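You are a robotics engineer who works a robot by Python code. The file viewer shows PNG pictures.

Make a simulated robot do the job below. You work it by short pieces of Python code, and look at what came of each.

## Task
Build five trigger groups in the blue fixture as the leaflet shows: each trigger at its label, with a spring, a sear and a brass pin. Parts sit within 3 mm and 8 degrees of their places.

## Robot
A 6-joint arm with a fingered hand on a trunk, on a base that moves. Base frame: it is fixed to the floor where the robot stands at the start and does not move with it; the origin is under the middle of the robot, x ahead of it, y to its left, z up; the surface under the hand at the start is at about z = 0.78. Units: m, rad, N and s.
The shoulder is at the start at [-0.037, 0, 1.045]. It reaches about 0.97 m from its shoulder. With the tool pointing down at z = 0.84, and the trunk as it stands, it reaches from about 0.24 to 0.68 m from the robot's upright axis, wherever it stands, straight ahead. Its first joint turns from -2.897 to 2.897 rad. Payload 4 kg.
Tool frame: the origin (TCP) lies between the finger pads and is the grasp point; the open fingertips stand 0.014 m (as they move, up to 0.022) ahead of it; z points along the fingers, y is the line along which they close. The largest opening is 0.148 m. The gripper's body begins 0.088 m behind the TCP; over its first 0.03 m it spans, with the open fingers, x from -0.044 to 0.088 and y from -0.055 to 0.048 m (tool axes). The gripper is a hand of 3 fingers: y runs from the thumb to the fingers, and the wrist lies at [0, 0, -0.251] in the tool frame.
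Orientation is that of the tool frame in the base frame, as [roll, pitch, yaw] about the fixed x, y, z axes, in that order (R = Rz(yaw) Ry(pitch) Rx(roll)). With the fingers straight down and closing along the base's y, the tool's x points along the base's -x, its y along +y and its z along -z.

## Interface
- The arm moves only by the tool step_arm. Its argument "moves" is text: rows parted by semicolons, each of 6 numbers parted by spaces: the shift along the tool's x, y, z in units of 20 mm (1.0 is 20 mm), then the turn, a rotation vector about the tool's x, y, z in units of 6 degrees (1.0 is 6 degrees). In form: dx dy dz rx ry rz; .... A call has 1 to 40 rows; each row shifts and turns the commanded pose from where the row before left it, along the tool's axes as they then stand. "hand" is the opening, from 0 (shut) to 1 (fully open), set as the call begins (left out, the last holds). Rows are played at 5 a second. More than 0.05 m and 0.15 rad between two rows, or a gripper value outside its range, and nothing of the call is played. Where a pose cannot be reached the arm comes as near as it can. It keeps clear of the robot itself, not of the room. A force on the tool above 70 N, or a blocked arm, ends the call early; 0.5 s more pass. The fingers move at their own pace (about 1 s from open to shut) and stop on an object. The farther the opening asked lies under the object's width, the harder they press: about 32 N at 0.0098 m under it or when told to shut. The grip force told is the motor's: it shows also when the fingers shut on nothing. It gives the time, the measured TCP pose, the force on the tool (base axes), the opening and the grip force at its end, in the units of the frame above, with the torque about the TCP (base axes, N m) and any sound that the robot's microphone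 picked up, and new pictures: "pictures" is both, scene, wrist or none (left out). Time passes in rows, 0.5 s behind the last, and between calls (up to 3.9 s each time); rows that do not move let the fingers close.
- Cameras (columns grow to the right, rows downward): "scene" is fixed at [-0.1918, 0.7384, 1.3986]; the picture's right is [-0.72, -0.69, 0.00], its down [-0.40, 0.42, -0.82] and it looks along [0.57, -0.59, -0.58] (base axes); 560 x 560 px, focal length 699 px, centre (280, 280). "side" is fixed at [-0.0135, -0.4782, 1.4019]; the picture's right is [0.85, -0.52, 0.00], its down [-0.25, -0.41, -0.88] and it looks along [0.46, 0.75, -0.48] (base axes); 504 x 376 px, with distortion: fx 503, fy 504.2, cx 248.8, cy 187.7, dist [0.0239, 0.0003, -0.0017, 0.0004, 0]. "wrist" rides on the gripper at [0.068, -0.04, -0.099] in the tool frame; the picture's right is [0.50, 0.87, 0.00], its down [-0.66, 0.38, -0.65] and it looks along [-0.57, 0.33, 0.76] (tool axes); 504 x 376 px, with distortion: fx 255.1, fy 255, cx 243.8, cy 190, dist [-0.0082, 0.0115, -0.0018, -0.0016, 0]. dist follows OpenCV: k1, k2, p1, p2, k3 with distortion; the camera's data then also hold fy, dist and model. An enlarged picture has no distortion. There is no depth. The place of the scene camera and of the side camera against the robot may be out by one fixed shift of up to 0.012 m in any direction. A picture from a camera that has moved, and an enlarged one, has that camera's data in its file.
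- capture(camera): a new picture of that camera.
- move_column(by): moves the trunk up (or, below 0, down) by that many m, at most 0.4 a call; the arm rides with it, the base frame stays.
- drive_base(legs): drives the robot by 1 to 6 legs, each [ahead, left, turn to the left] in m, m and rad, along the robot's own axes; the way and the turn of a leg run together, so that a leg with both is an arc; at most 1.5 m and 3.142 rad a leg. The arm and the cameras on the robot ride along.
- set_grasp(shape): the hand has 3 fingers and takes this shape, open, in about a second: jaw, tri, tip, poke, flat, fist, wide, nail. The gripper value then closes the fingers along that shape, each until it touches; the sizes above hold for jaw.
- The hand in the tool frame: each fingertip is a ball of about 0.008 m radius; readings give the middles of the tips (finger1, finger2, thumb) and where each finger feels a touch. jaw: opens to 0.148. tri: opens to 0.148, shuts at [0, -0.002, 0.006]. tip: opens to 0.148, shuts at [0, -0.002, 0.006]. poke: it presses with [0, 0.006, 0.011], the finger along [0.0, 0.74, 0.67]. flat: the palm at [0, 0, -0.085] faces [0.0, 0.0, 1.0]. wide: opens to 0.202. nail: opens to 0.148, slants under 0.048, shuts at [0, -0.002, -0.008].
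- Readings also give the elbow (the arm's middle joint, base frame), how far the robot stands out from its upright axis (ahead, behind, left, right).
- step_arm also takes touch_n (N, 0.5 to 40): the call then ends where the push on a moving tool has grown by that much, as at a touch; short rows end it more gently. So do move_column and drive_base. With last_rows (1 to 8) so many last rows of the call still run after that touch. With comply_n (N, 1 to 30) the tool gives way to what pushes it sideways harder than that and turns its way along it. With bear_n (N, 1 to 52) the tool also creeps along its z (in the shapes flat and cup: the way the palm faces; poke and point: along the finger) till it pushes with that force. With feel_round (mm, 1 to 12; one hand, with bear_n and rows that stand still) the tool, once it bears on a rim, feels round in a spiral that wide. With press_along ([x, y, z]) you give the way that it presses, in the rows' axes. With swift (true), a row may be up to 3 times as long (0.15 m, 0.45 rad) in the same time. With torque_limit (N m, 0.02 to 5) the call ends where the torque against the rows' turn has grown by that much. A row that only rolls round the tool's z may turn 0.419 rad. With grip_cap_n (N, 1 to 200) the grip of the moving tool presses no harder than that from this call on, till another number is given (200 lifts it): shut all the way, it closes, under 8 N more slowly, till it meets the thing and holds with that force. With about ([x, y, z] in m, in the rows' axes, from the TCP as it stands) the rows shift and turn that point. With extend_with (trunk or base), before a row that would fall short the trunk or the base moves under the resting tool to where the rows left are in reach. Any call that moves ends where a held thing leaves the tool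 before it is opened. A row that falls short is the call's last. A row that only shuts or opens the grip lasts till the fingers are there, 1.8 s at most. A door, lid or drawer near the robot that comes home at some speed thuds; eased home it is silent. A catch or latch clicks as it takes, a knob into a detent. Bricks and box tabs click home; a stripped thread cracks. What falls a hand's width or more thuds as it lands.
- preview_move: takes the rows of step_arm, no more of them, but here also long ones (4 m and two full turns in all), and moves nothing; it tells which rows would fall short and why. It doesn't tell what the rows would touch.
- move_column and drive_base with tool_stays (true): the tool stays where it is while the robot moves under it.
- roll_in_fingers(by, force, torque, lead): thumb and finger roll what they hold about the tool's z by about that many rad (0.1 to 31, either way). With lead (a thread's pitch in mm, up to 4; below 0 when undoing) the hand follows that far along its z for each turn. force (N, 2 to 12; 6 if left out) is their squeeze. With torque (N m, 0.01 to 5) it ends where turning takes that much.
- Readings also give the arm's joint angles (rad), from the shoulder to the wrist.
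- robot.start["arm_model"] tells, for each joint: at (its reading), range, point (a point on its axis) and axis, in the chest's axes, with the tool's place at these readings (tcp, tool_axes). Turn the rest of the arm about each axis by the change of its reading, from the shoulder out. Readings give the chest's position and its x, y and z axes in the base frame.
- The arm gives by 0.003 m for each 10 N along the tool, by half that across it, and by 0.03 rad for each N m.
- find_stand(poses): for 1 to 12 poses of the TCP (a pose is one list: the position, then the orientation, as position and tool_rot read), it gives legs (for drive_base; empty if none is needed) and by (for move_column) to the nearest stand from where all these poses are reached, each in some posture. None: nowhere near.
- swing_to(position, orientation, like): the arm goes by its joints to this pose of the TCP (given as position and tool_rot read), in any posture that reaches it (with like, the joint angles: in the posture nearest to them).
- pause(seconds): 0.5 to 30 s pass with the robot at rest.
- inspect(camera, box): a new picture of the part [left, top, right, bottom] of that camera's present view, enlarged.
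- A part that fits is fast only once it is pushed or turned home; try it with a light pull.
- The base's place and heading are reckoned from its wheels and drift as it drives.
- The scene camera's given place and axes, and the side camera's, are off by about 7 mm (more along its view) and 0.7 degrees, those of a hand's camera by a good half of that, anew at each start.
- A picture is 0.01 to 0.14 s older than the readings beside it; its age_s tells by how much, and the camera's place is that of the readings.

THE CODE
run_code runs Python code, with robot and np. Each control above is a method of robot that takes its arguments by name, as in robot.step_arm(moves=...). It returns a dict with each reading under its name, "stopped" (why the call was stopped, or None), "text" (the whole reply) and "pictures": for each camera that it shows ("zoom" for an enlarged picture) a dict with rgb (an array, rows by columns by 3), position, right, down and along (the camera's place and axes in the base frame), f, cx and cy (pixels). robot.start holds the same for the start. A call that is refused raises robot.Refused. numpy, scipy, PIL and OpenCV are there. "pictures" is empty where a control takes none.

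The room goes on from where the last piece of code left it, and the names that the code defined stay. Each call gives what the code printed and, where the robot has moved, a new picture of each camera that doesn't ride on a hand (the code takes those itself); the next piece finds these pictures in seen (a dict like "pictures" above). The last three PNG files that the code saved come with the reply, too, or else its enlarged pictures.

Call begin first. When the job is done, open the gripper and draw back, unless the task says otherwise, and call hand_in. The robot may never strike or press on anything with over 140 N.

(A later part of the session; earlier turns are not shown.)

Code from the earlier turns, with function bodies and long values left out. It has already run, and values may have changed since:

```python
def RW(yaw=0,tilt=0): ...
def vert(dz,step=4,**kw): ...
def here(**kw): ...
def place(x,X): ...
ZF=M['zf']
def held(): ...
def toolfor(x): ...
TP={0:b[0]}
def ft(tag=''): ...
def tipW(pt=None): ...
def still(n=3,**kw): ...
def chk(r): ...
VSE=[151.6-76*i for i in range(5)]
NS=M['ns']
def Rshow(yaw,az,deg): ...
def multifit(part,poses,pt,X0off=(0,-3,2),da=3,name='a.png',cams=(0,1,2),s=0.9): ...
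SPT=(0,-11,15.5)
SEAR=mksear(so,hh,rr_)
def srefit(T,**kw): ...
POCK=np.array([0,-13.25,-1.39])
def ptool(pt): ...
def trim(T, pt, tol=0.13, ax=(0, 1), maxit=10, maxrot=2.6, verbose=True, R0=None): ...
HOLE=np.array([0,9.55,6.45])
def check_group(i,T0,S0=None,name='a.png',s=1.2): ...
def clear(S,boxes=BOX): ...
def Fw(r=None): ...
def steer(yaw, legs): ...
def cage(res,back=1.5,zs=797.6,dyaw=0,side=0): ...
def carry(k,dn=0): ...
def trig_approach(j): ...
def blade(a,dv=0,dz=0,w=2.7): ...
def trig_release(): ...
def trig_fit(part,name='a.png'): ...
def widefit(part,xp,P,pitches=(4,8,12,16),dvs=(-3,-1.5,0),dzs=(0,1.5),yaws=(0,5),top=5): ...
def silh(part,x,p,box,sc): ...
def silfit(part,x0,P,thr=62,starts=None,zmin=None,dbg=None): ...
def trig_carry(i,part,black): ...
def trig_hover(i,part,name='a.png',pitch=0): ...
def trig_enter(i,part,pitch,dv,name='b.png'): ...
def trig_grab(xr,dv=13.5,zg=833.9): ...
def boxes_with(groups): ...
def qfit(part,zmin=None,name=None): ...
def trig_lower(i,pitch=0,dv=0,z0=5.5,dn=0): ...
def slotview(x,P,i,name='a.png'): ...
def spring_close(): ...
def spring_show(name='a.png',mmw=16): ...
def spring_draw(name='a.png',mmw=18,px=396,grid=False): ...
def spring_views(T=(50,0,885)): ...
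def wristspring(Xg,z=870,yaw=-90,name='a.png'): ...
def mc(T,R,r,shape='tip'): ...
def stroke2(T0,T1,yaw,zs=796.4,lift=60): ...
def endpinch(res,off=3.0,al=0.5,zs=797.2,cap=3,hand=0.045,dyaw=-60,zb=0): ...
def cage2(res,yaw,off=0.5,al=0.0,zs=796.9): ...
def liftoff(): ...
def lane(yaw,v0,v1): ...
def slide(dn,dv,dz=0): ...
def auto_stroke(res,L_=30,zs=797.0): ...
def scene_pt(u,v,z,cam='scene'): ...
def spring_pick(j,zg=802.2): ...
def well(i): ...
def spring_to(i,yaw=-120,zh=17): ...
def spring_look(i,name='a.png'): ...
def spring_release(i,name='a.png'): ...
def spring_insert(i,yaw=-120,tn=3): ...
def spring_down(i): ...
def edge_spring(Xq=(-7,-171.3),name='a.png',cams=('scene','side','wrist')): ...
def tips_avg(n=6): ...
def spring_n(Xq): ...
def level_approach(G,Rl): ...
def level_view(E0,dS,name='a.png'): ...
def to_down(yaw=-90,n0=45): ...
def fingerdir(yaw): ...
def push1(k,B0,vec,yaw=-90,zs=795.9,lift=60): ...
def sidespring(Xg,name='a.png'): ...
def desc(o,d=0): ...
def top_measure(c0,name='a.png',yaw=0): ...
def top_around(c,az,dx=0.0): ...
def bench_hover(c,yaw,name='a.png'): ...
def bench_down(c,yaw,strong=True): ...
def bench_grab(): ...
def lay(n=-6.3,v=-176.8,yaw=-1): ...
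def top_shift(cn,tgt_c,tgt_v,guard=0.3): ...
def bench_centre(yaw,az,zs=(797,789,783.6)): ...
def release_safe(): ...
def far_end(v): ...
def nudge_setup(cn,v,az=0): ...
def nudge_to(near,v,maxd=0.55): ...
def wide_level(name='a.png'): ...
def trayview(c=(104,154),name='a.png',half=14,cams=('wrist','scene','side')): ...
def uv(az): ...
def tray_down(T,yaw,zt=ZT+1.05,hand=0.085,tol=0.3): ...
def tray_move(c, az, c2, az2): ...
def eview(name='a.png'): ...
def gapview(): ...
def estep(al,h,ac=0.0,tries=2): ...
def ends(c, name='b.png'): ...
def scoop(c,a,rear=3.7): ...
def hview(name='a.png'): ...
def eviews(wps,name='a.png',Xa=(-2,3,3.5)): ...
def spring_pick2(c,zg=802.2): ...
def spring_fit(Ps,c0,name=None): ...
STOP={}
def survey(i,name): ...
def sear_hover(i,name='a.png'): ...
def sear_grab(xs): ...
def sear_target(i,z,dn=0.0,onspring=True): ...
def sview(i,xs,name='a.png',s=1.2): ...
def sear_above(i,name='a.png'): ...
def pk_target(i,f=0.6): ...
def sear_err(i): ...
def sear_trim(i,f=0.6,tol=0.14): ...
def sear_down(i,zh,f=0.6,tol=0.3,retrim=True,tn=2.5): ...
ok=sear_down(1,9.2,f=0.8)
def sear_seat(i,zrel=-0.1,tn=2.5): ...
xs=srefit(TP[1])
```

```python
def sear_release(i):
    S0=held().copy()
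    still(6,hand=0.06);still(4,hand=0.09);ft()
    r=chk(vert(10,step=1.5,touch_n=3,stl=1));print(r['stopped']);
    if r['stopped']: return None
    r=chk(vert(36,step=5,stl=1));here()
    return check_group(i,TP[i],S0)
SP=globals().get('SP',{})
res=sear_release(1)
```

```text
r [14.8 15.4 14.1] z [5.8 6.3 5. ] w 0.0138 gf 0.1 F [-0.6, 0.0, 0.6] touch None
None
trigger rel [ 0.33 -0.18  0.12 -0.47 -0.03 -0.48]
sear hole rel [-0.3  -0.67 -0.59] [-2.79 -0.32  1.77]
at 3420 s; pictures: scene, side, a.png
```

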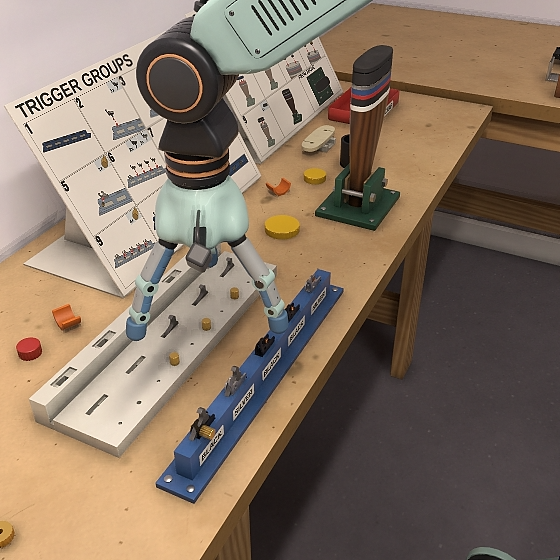

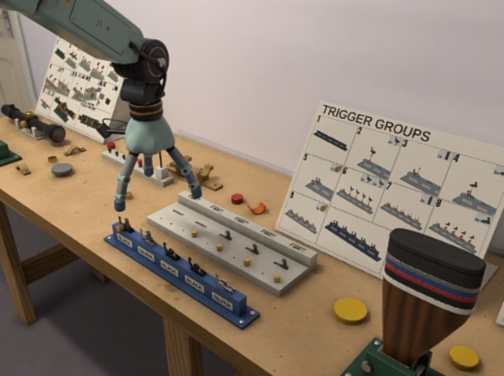

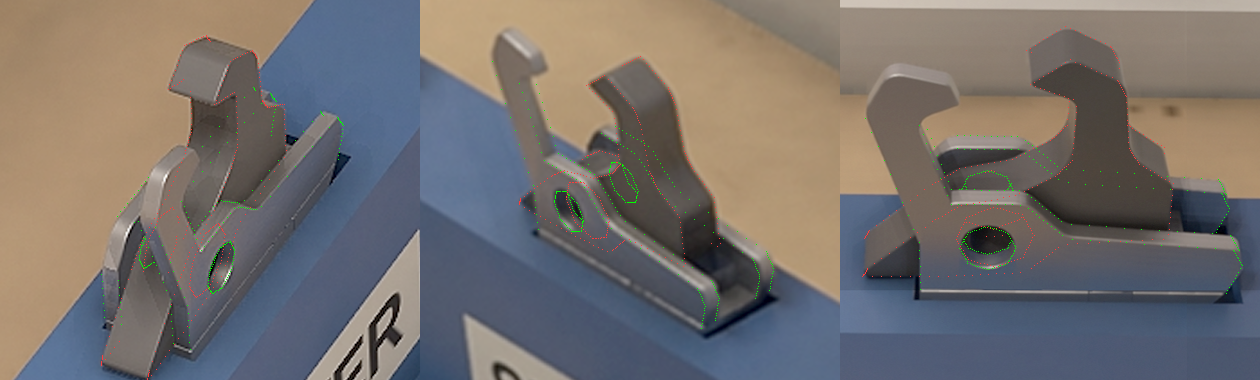

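```python
TP[1],SP[1]=res
xs=sear_hover(2)
```

```text
sear rel [-0.01 -0.19  0.1  -0.24 -0.01 -0.08] 254 [99, 64, 182]
at 3425 s; pictures: scene, side, a.png
```

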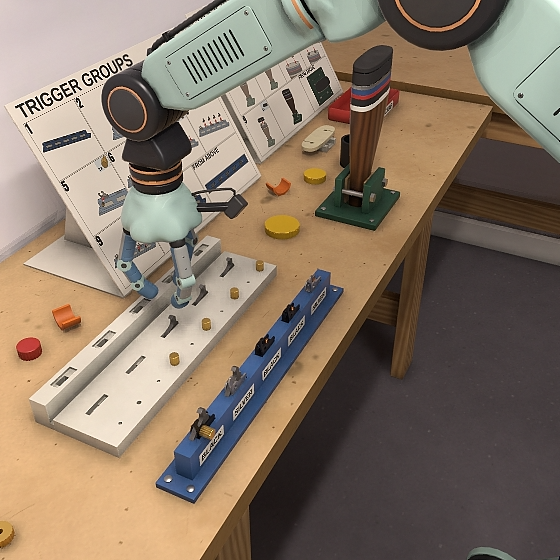

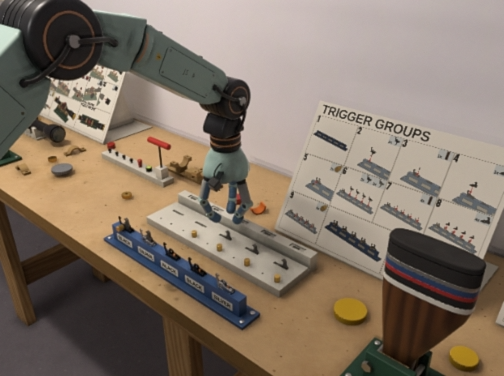

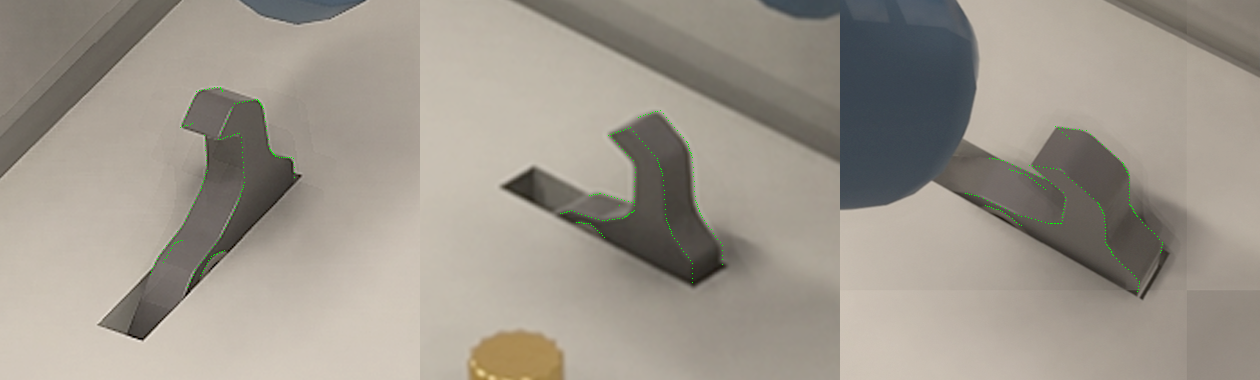

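```python
ok=sear_grab(xs);print(ok)
if ok:
    v=20
    xs=multifit(SEAR,[((45,v,885),Rshow(-55,125,15)),((45,v,885),Rshow(45,-125,15)),((40,v-10,878),RW(0))],SPT)
```

```text
fine 6 err [-0.26 -0.04  0.42] [-2.  -2.2  0.7]
at [ 0.48  0.07 -0.22] None None
 r [10.5 10.   7.9] z [6.2 4.5 5.3] w 0.0033 gf 2.8 F [-1.5, -0.4, -0.2] touch [[2.8, 4.3, 6.7], [-3.2, 4.1, 5.1], [0.2, -2.2, 6.1]]
None
 r [10.5 10.   7.9] z [6.2 4.5 5.3] w 0.0035 gf 3.2 F [0.0, 0.4, 0.3] touch [[3.1, 3.5, 6.2], [-3.3, 2.8, 5.3], [0.3, -2.7, 5.8]]
True
pred [ 39.31  19.87 853.9   -0.21   0.34   0.11] fit [ 40.06  19.91 854.36  -0.4   -0.62   0.84] 526 [100, 0, 98, 246, 79, 107, 134, 39, 108]
at 3458 s; pictures: scene, side, a.png
```

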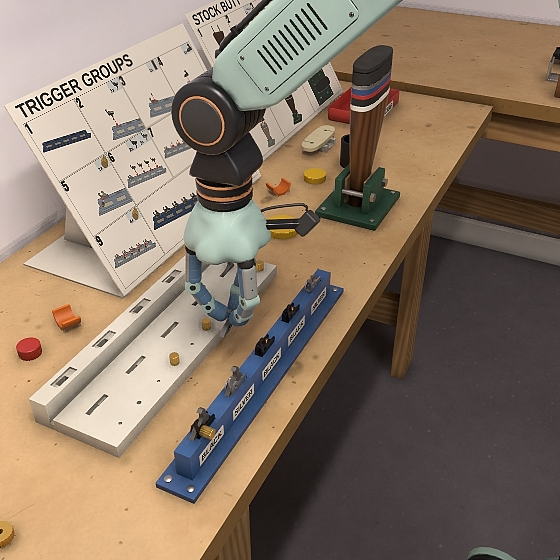

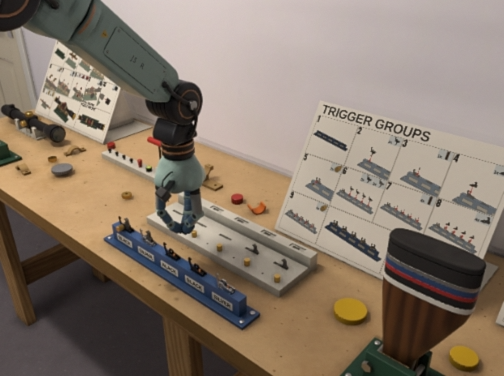

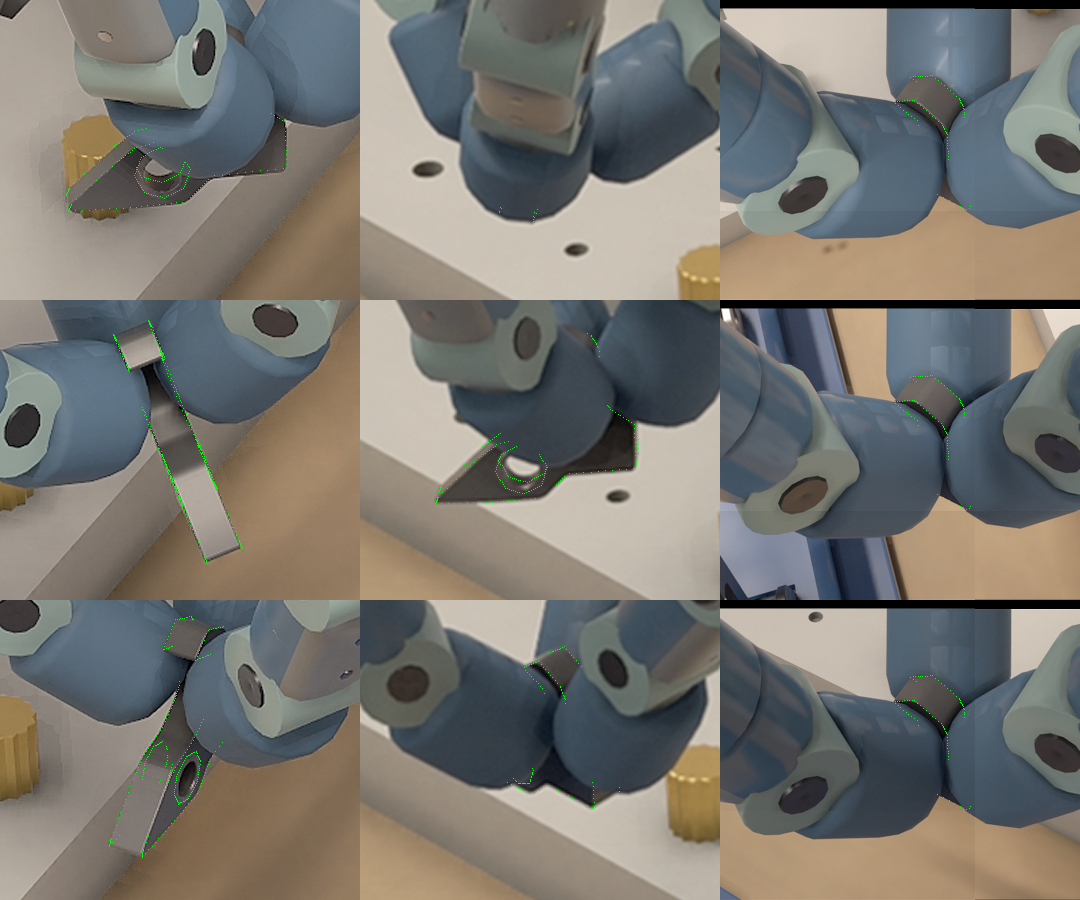

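```python
xs=sear_above(2);print(*sear_err(2))
```

```text
pred [  0.54   8.84 866.75  -0.35   0.36  -0.7 ] fit [  1.06   8.94 866.36  -0.82   0.49  -2.3 ] 202 [143, 39, 107] hole-rel [ 0.79  0.83 37.42] pocket [  0.53  -4.16 865.15]
err [-0.83 -0.46  1.74  0.1  -0.11  0.3 ]
err [ 0.16  0.    1.68  0.11 -0.09  0.32]
None
pred [  1.03   7.95 841.33  -0.71   0.3   -1.01] fit [  1.01   8.14 841.53  -0.19   0.55  -1.44] 178 [112, 37, 105] hole-rel [ 0.73  0.03 12.59] pocket [  0.66  -4.96 840.17]
 r [10.5 10.   7.9] z [6.2 4.5 5.3] w 0.0035 gf 3.5 F [0.2, 1.0, -0.7] touch [[2.5, 4.3, 6.0], [-3.0, 5.0, 5.0], [0.0, -1.1, 4.9]]
hole [ 0.73  0.03 12.59] pocket-spring [ 0.69 -0.13  8.06] rot [ 0.4  0.4 -0.7]
at 3464 s; pictures: scene, side, a.png
```

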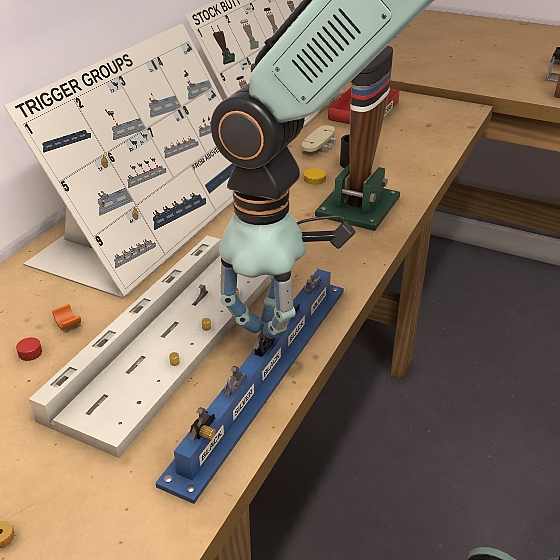

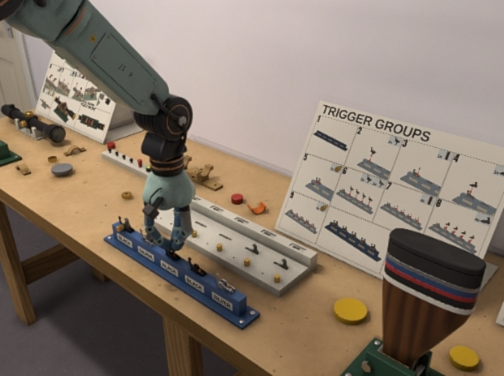

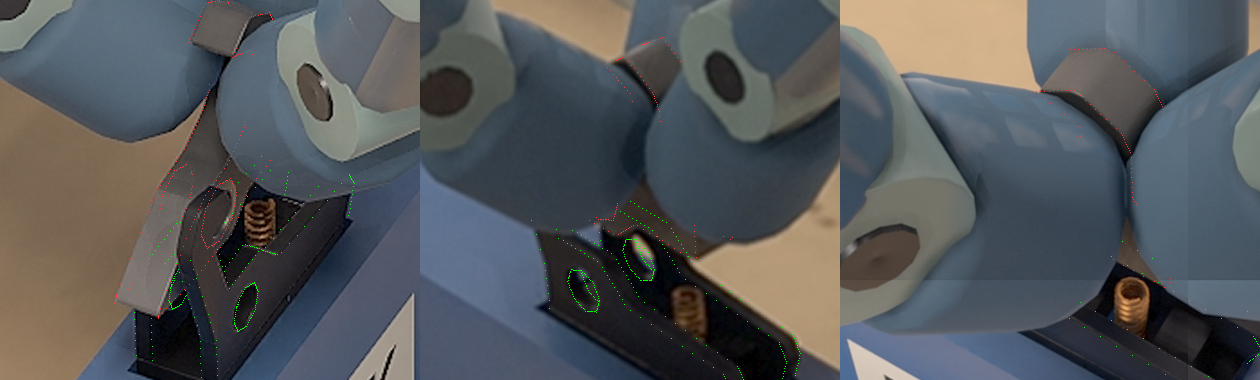

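```python
sear_trim(2,0.7);print(*sear_err(2))
ok=sear_down(2,12.3,f=0.7);print(ok)
xs=srefit(TP[2]);print(*sear_err(2));sview(2,xs)
```

```text
trim: not converged
hole [ 0.65  0.46 12.95] pocket-spring [0.62 0.32 8.26] rot [ 1.1 -0.1 -0.7]
hole [ 0.63  0.37 11.32] pocket-spring [0.59 0.24 6.63] rot [ 1.1 -0.1 -0.8] [-0.4  0.5 -0.3] 
  trimmed hole [ 0.03  0.11 10.91] pocket-spring [-0.04 -0.04  6.32] rot [ 0.7  0.8 -0.8]
hole [-0.06  0.15 10.04] pocket-spring [-0.13  0.    5.45] rot [ 0.7  0.8 -0.8] [ 0.5 -0.3 -0.4] 
hole [-0.08  0.13  8.96] pocket-spring [-0.14 -0.02  4.38] rot [ 0.7  0.8 -0.8] [-0.5  0.  -0.2] 
hole [-0.07  0.13  7.92] pocket-spring [-0.14 -0.02  3.33] rot [ 0.7  0.8 -0.8] [-0.1 -0.7 -0.1] 
hole [-0.07  0.13  6.86] pocket-spring [-0.14 -0.02  2.27] rot [ 0.7  0.8 -0.8] [-0.5 -0.4 -0.1] 
hole [-0.13  0.11  6.19] pocket-spring [-0.2  -0.04  1.61] rot [ 0.6  0.8 -0.8] [ 0.   0.5 -0.2] 
True
pred [  0.14   8.22 835.13   0.04   1.02  -1.49] fit [  0.14   8.19 835.23   0.     0.98  -1.81] 177 [106, 31, 105] hole-rel [-0.14  0.07  6.28] pocket [ -0.3   -4.91 833.83]
hole [-0.14  0.07  6.28] pocket-spring [-0.28 -0.08  1.71] rot [ 0.6  0.8 -1.1]
at 3474 s; pictures: scene, side, a.png
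```

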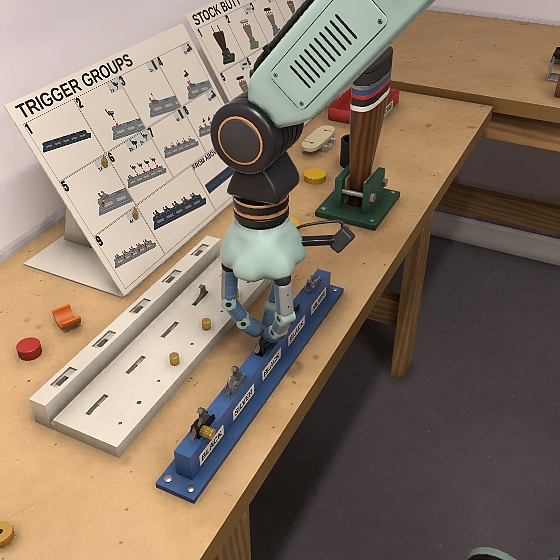

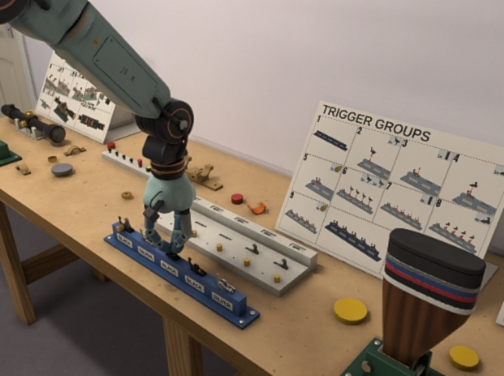

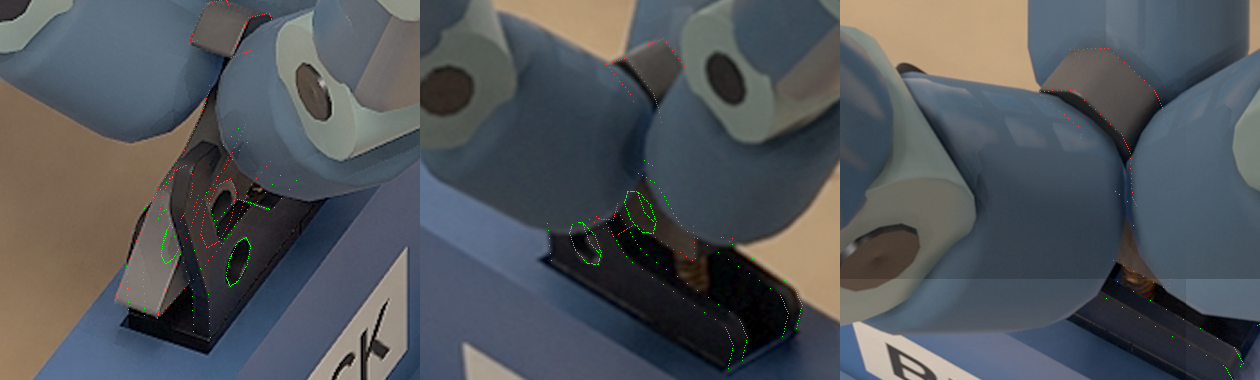

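```python
ok=sear_down(2,9.2,f=0.7);print(ok)
if ok:
    print(sear_seat(2))
xs=srefit(TP[2]);print(*sear_err(2));ft();sview(2,xs)
```

```text
hole [-0.01  0.12  5.36] pocket-spring [-0.15 -0.03  0.78] rot [ 0.6  0.8 -1.1] [-0.4  0.7  0.6] 
hole [-0.09  0.17  4.39] pocket-spring [-0.23  0.02 -0.18] rot [ 0.6  0.8 -1.1] [-0.   0.3 -0.4] 
hole [-0.11  0.11  3.24] pocket-spring [-0.25 -0.04 -1.34] rot [ 0.6  0.8 -1.1] [ 0.1  0.6 -0.1] 
hole [-0.08  0.07  1.98] pocket-spring [-0.22 -0.08 -2.59] rot [ 0.6  0.8 -1.1] [ 0.2 -0.3 -1.2] 
True
hole [-0.2   0.05  1.14] pocket-spring [-0.34 -0.1  -3.43] rot [ 0.6  0.8 -1.1] [ 0.8 -0.7 -0.1] 
hole [-0.29  0.05  0.09] pocket-spring [-0.43 -0.09 -4.49] rot [ 0.6  0.8 -1.1] [-0.  -0.4  0.5] 
True
pred [  0.03   8.23 828.96  -0.     0.99  -1.81] fit [  0.05   8.38 829.09   0.27   0.49  -1.08] 151 [85, 19, 90] hole-rel [-0.22  0.27  0.15] pocket [ -0.2   -4.71 827.63]
hole [-0.22  0.27  0.15] pocket-spring [-0.18  0.12 -4.49] rot [ 0.9  0.3 -0.4]
 r [10.5 10.   7.9] z [6.2 4.5 5.3] w 0.0035 gf 2.9 F [0.1, -0.4, 0.5] touch [[2.8, 3.9, 5.9], [-2.5, 3.4, 5.2], [0.1, -0.9, 6.5]]
at 3477 s; pictures: scene, side, a.png
```

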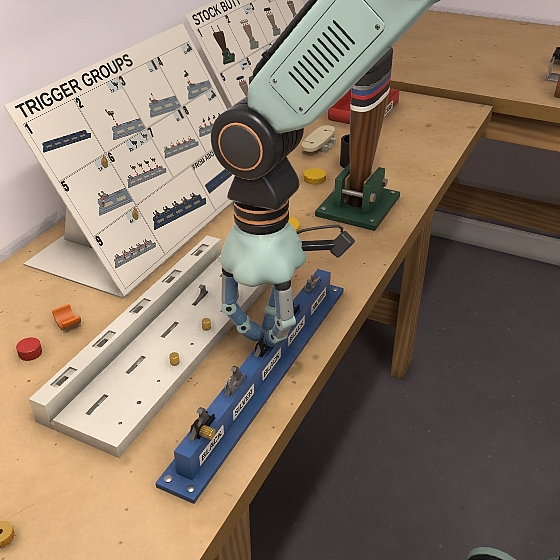

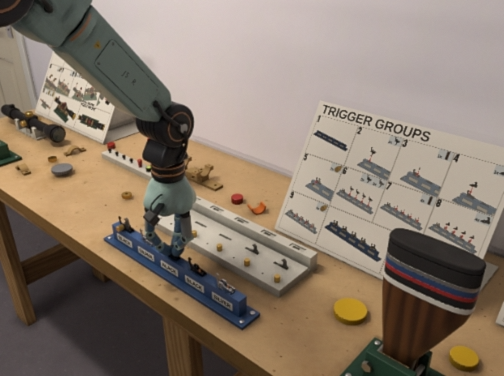

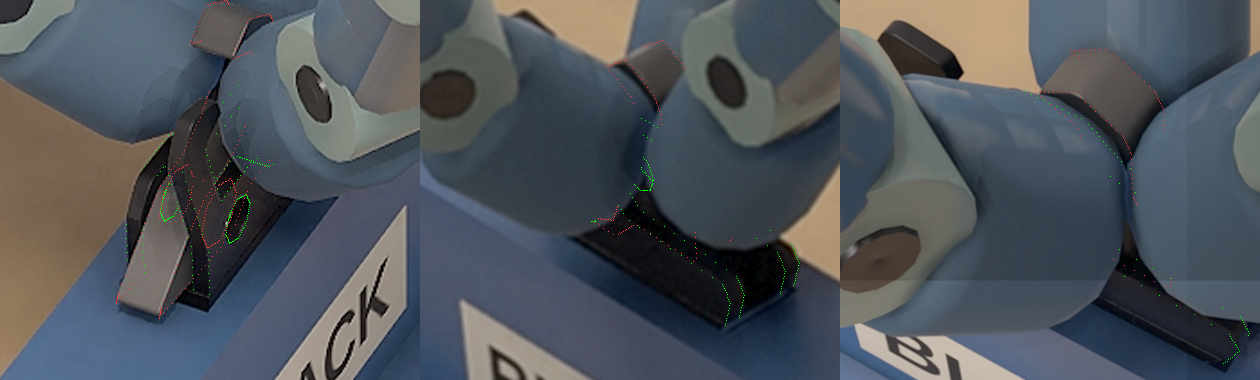

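```python
res=sear_release(2)
```

```text
r [14.5 14.3 14.6] z [6.2 6.  5.7] w 0.0128 gf 0.1 F [-0.1, 0.2, 0.9] touch None
None
trigger rel [ 0.07 -1.19  0.34 -0.5  -0.23 -0.64]
sear hole rel [ 0.03 -0.75 -0.66] [-2.78 -0.3  -0.99]
at 3489 s; pictures: scene, side, a.png
```

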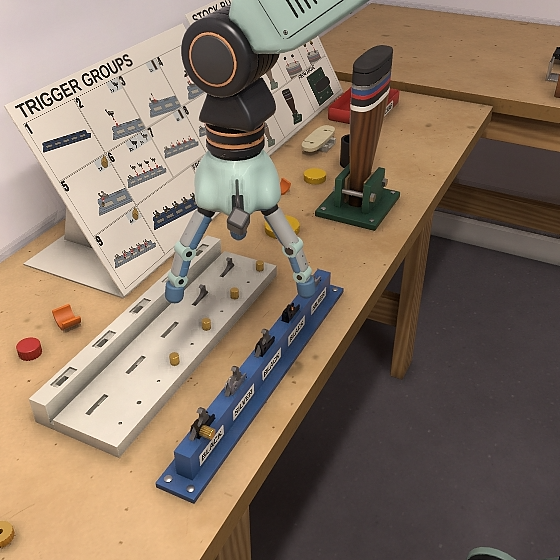

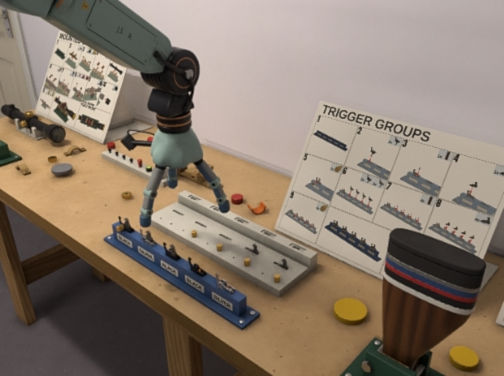

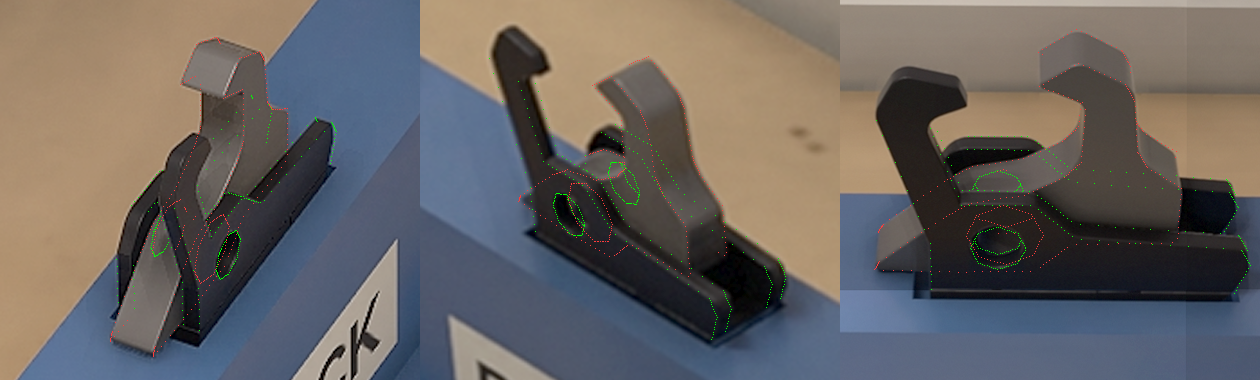

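```python
TP[2],SP[2]=res
xs=sear_hover(3,'b.png')
ok=False
if np.abs(xs-[NS,VSE[3]+0.2,793.5,0,0,0]).max()<1.5:
    ok=sear_grab(xs);print(ok)
if ok:
    v=-30
    xs=multifit(SEAR,[((45,v,885),Rshow(-55,125,15)),((45,v,885),Rshow(45,-125,15)),((40,v-10,878),RW(0))],SPT)
```

```text
sear rel [-0.04 -0.14  0.13 -0.1  -0.07 -0.02] 266 [89, 66, 187]
fine 4 err [-0.24  0.14  0.24] [-2.4 -0.9 -1.6]
at [ 0.16 -0.13  0.08] None None
 r [11.1  8.9  7.7] z [6.1 6.4 4.6] w 0.0039 gf 3.2 F [-0.2, -0.3, -0.1] touch [[4.2, 3.8, 5.1], [-2.2, 3.0, 6.2], [-0.2, -2.3, 5.3]]
None
 r [11.1  8.9  7.7] z [6.1 6.4 4.6] w 0.004 gf 2.8 F [-0.1, -0.1, 0.5] touch [[4.9, 4.0, 5.8], [-1.8, 2.9, 5.9], [-0.4, -1.8, 5.7]]
True
pred [ 40.1  -27.28 855.89   0.09  -0.14   0.57] fit [ 39.17 -27.91 856.43  -2.81   0.49   3.27] 526 [105, 0, 108, 225, 80, 109, 129, 42, 108]
at 3525 s; pictures: scene, side, b.png, a.png
```

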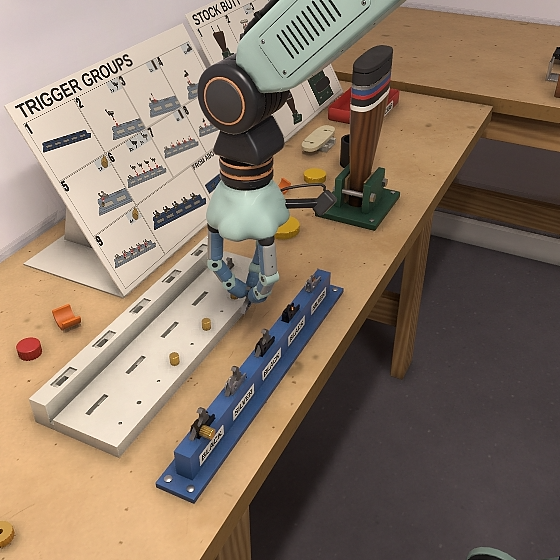

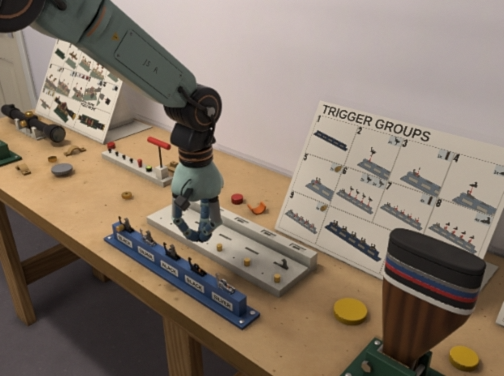

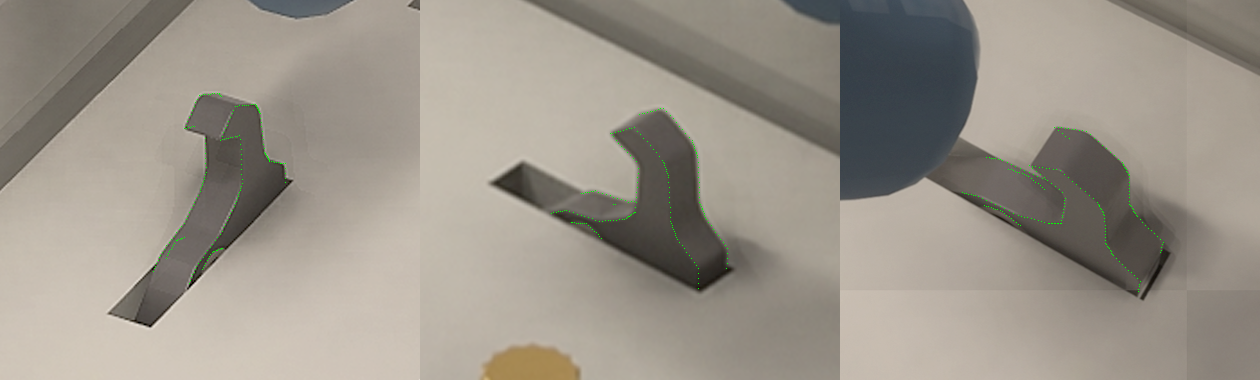

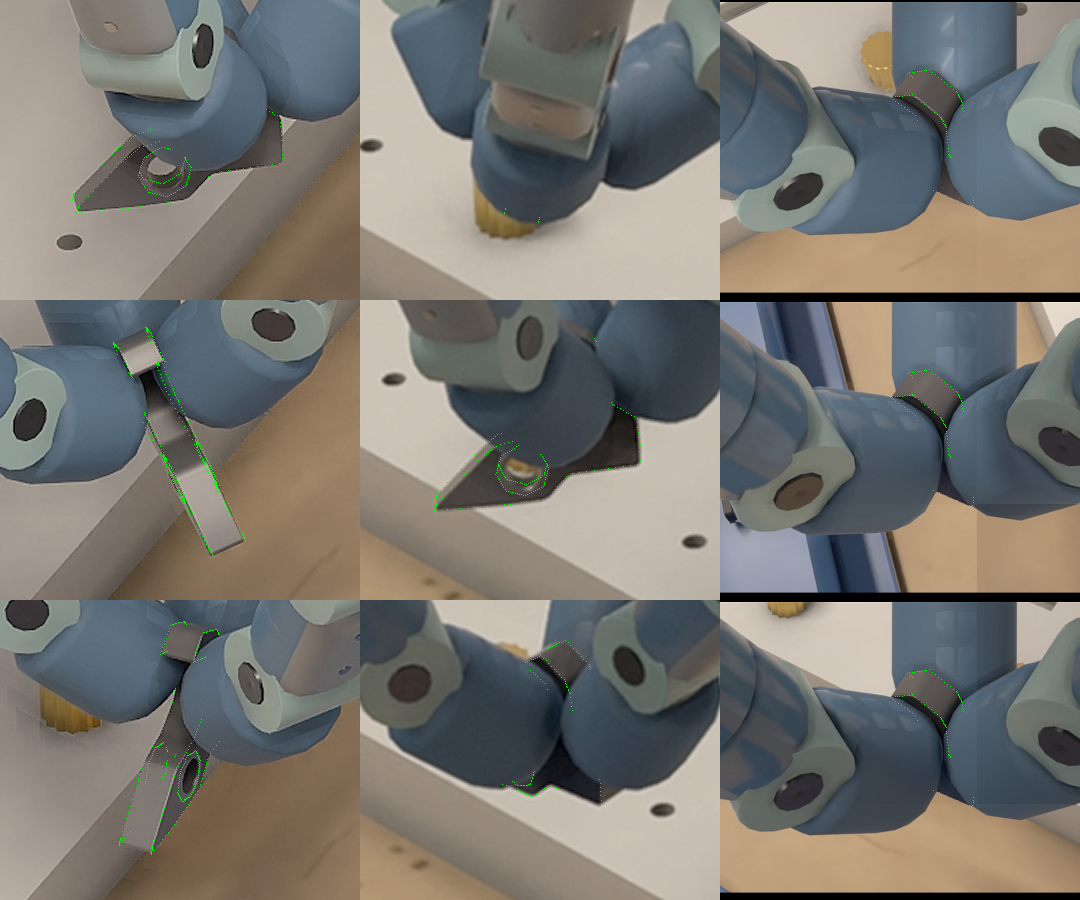

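```python
xs=sear_above(3);print(*sear_err(3))
```

```text
pred [  0.94 -62.64 864.91  -0.54   0.19  -0.28] fit [  0.91 -62.99 864.88  -1.93   0.04  -0.74] 205 [130, 41, 110] hole-rel [ 1.35  0.62 36.  ] pocket [  0.74 -76.13 863.93]
err [ 0.59  0.59  0.26 -0.07 -0.24 -0.16]
None
pred [  0.04 -63.35 841.91  -0.15   0.46   0.3 ] fit [ -0.21 -62.68 841.99   0.84   1.3    0.93] 158 [98, 33, 106] hole-rel [ 0.23  0.92 13.1 ] pocket [ -0.03 -75.76 840.39]
 r [11.1  8.9  7.7] z [6.1 6.4 4.6] w 0.004 gf 2.9 F [-0.2, 0.3, 0.1] touch [[3.9, 3.9, 6.0], [-2.5, 3.9, 5.2], [-0.1, -1.2, 6.9]]
hole [ 0.23  0.92 13.1 ] pocket-spring [0.73 0.53 8.41] rot [1.1 1.1 0.8]
at 3530 s; pictures: scene, side, a.png
```

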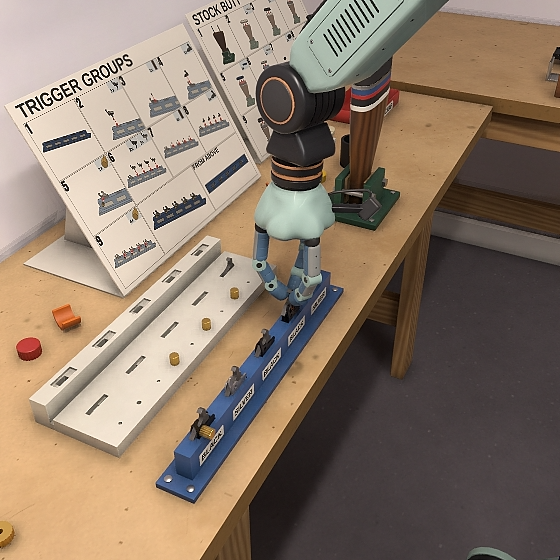

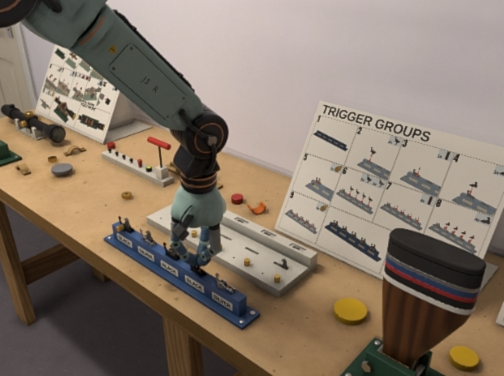

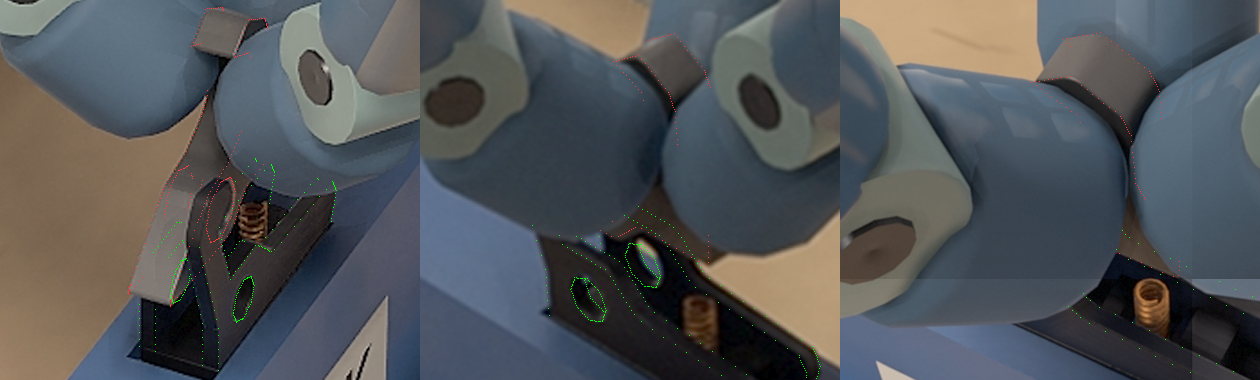

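```python
sear_trim(3,0.6);print(*sear_err(3))
xs=srefit(TP[3]);print(*sear_err(3))
ok=sear_down(3,12.3,f=0.6);print(ok)
xs=srefit(TP[3]);print(*sear_err(3));sview(3,xs)
```

```text
hole [-0.23  0.44 12.5 ] pocket-spring [0.28 0.04 7.87] rot [0.8 0.4 0.7]
pred [ -0.69 -63.2  841.4    0.6    0.59   0.89] fit [ -0.79 -63.25 841.63   0.79   0.61   0.8 ] 164 [106, 33, 103] hole-rel [-0.35  0.35 12.75] pocket [ -0.62 -76.33 840.05]
hole [-0.35  0.35 12.75] pocket-spring [ 0.14 -0.05  8.07] rot [1.  0.4 0.6]
hole [-0.19  0.34 11.77] pocket-spring [ 0.3  -0.06  7.09] rot [1.  0.4 0.6] [ 0.5 -0.4 -0.6] 
hole [-0.34  0.39 10.86] pocket-spring [ 0.15 -0.01  6.18] rot [1.  0.4 0.6] [-0.9  0.4 -0.5] 
hole [-0.42  0.37 10.27] pocket-spring [ 0.07 -0.02  5.59] rot [1.  0.4 0.6] [-1.   0.4  0.9] 
hole [-0.29  0.35  9.15] pocket-spring [ 0.2  -0.04  4.47] rot [1.  0.4 0.6] [-0.4  0.5  0.3] 
hole [-0.35  0.43  8.13] pocket-spring [0.13 0.04 3.45] rot [1.  0.4 0.6] [-0.6  0.4  0.4] 
hole [-0.33  0.46  6.98] pocket-spring [0.16 0.06 2.31] rot [1.  0.4 0.6] [ 0.1 -0.8 -0.6] 
hole [-0.29  0.46  5.89] pocket-spring [0.2  0.07 1.22] rot [1.  0.4 0.6] [-0.   0.3 -0.3] 
True
pred [ -0.78 -63.18 834.84   0.77   0.57   0.79] fit [ -0.84 -63.05 834.99   1.24   0.49   0.96] 167 [100, 32, 106] hole-rel [-0.4   0.55  6.11] pocket [ -0.64 -76.12 833.3 ]
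hole [-0.4   0.55  6.11] pocket-spring [0.13 0.17 1.32] rot [1.5 0.3 0.8]
at 3535 s; pictures: scene, side, a.png
```

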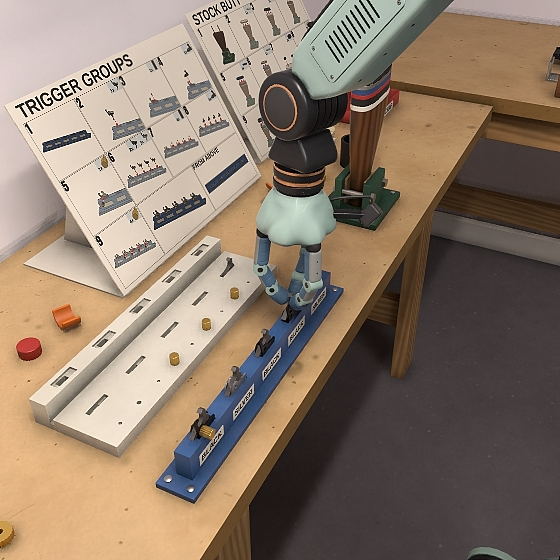

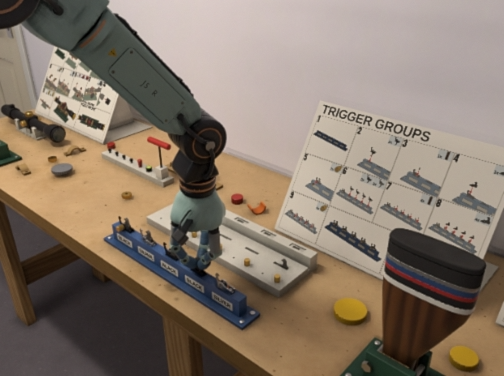

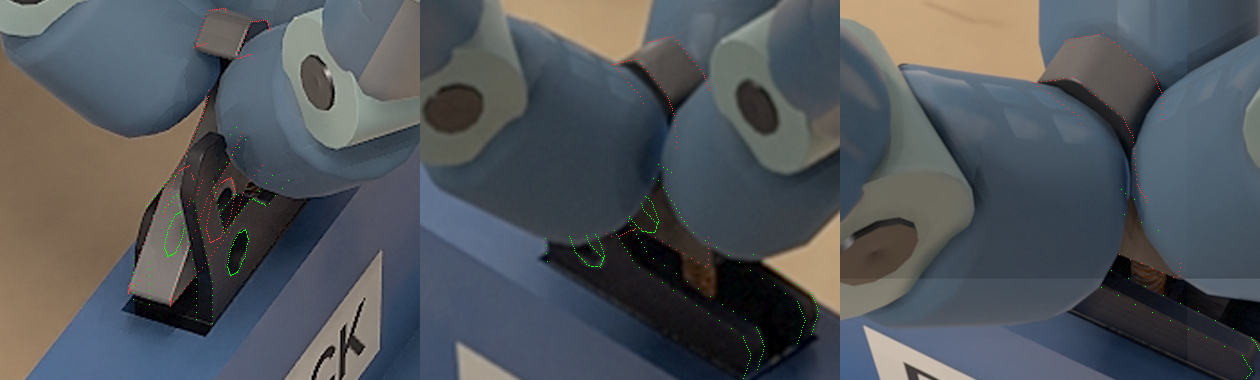

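```python
ok=sear_down(3,9.2,f=0.6);print(ok)
if ok:
    print(sear_seat(3))
xs=srefit(TP[3]);print(*sear_err(3));ft();sview(3,xs)
```

```text
hole [-0.37  0.62  4.98] pocket-spring [0.15 0.23 0.2 ] rot [1.5 0.3 0.8] [-0.3 -1.1 -0.2] 
hole [-0.45  0.61  4.12] pocket-spring [ 0.08  0.23 -0.65] rot [1.5 0.3 0.8] [-0.4  0.7 -0.2] 
hole [-0.52  0.61  3.16] pocket-spring [ 0.01  0.23 -1.62] rot [1.5 0.3 0.8] [ 0.3  0.2 -0.2] 
True
trim: not converged
  trimmed hole [0.21 0.11 3.21] pocket-spring [ 0.69 -0.29 -1.4 ] rot [ 0.7 -1.2  0.4]
hole [ 0.32 -0.06  2.13] pocket-spring [ 0.79 -0.46 -2.51] rot [ 0.9 -1.1  0.3] [-0.6 -0.6 -0.3] 
  trimmed hole [-0.04 -0.17  2.41] pocket-spring [ 0.52 -0.58 -2.23] rot [ 0.8 -0.2  0.8]
hole [-0.33 -0.06  1.5 ] pocket-spring [ 0.19 -0.46 -3.14] rot [ 0.9 -0.4  0.6] [ 0.5 -0.8  0.4] 
  trimmed hole [ 0.08 -0.04  1.21] pocket-spring [ 0.69 -0.45 -3.33] rot [0.5 0.5 1.1]
hole [ 0.33 -0.05  0.1 ] pocket-spring [ 0.93 -0.46 -4.44] rot [0.5 0.6 1.1] [-0.4 -0.8  0.1] 
True
pred [ -0.14 -63.66 829.01   0.21   0.76   1.32] fit [  0.04 -63.4  828.99   0.05   0.91   1.56] 148 [81, 23, 97] hole-rel [0.48 0.21 0.11] pocket [  0.38 -76.49 827.58]
hole [0.48 0.21 0.11] pocket-spring [ 1.14 -0.21 -4.4 ] rot [0.3 0.7 1.4]
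 r [11.1  8.9  7.7] z [6.1 6.4 4.6] w 0.0041 gf 2.8 F [-0.1, -0.9, 0.1] touch [[3.4, 3.8, 6.1], [-1.7, 4.2, 6.4], [0.0, -1.2, 5.8]]
at 3547 s; pictures: scene, side, a.png
```

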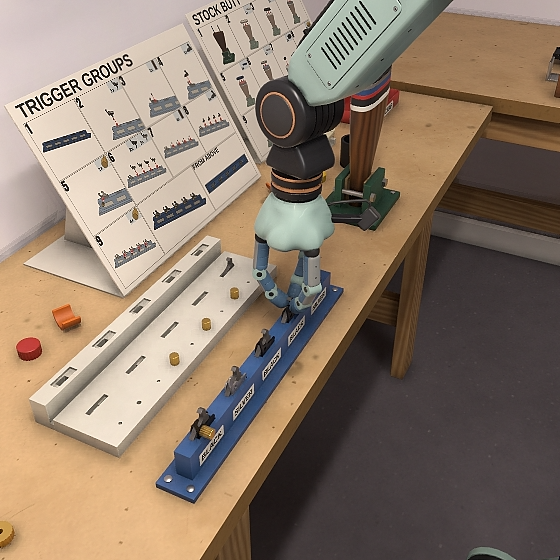

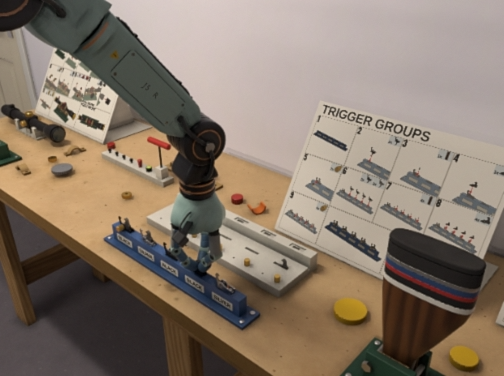

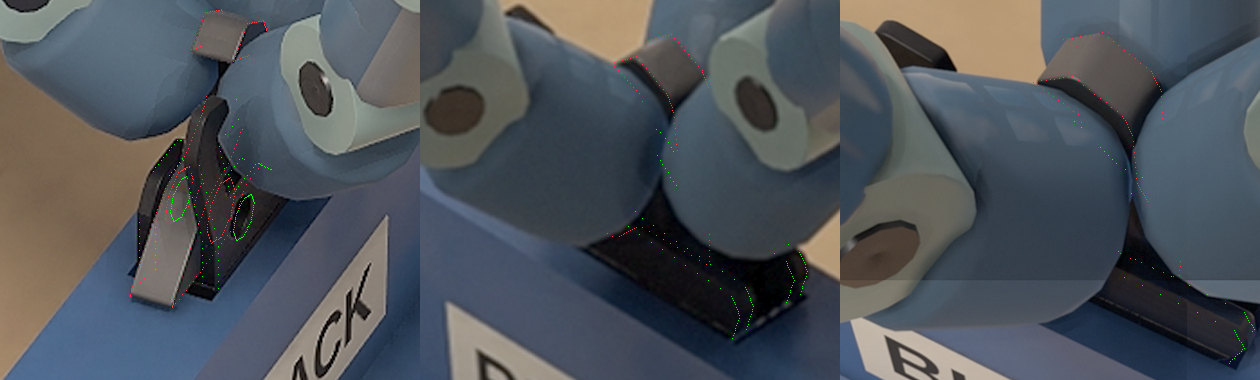

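```python
res=sear_release(3)
```

```text
r [14.3 14.3 14.2] z [5.6 5.4 5.5] w 0.0127 gf 0.1 F [0.2, -0.2, 0.1] touch None
None
trigger rel [-0.08 -1.23  0.17 -0.48  0.14 -0.17]
sear hole rel [-0.13 -0.48 -0.62] [-2.82 -0.3   2.14]
at 3559 s; pictures: scene, side, a.png
```

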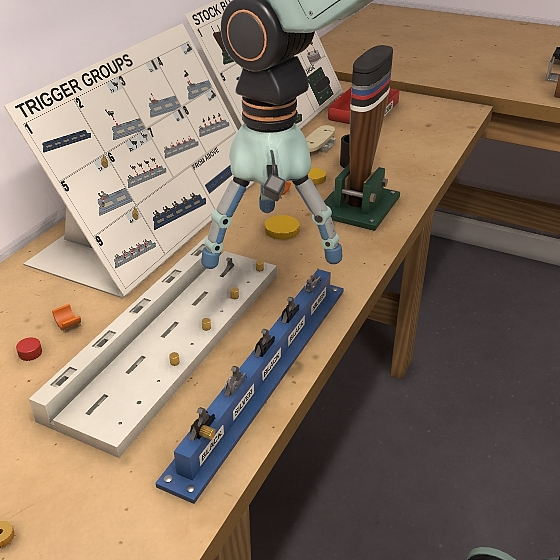

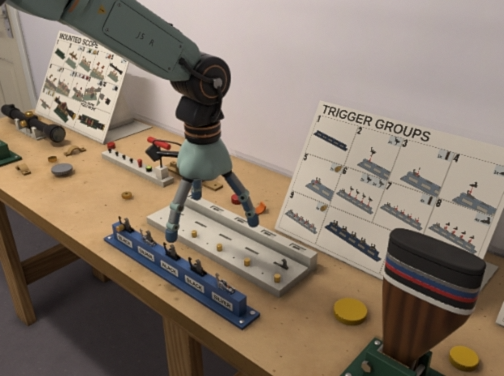

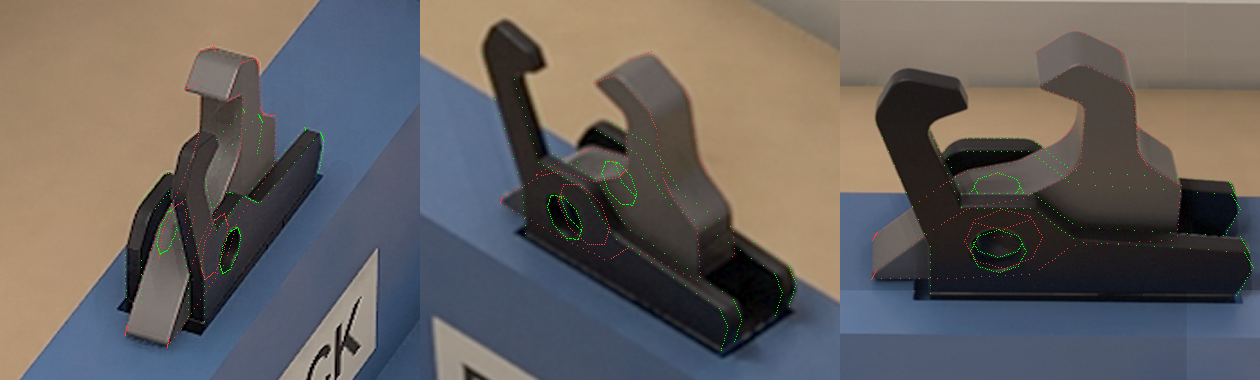

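```python
TP[3],SP[3]=res
xs=sear_hover(4,'b.png')
ok=False
if np.abs(xs-[NS,VSE[4]+0.2,793.5,0,0,0]).max()<1.5:
    ok=sear_grab(xs);print(ok)
if ok:
    v=-80
    xs=multifit(SEAR,[((45,v,885),Rshow(-55,125,15)),((45,v,885),Rshow(45,-125,15)),((40,v-20,878),RW(0))],SPT)
```

```text
sear rel [-0.06 -0.1   0.1  -0.52 -0.06 -0.26] 258 [82, 71, 178]
fine 1 err [ 0.   -0.01 -0.14] [ 1.8 -3.1 -4.2]
at [ 0.17 -0.42  0.41] None None
 r [10.2 10.   7.8] z [6.1 5.7 5.6] w 0.0026 gf 2.8 F [-1.4, 0.1, -0.5] touch [[2.8, 3.5, 6.1], [-3.3, 3.9, 5.2], [-0.5, -2.0, 5.0]]
None
 r [10.2  9.8  7.8] z [6.1 5.5 5.6] w 0.0026 gf 2.9 F [-0.1, -0.5, -0.5] touch [[3.1, 4.6, 5.5], [-3.1, 3.9, 6.8], [-0.3, -2.6, 5.8]]
True
pred [ 39.99 -87.22 853.49  -0.72   0.38   0.09] fit [ 41.17 -88.45 853.15  -5.    -0.45  -2.21] 388 [60, 0, 80, 226, 56, 89, 134, 40, 109]
at 3592 s; pictures: scene, side, b.png, a.png
```

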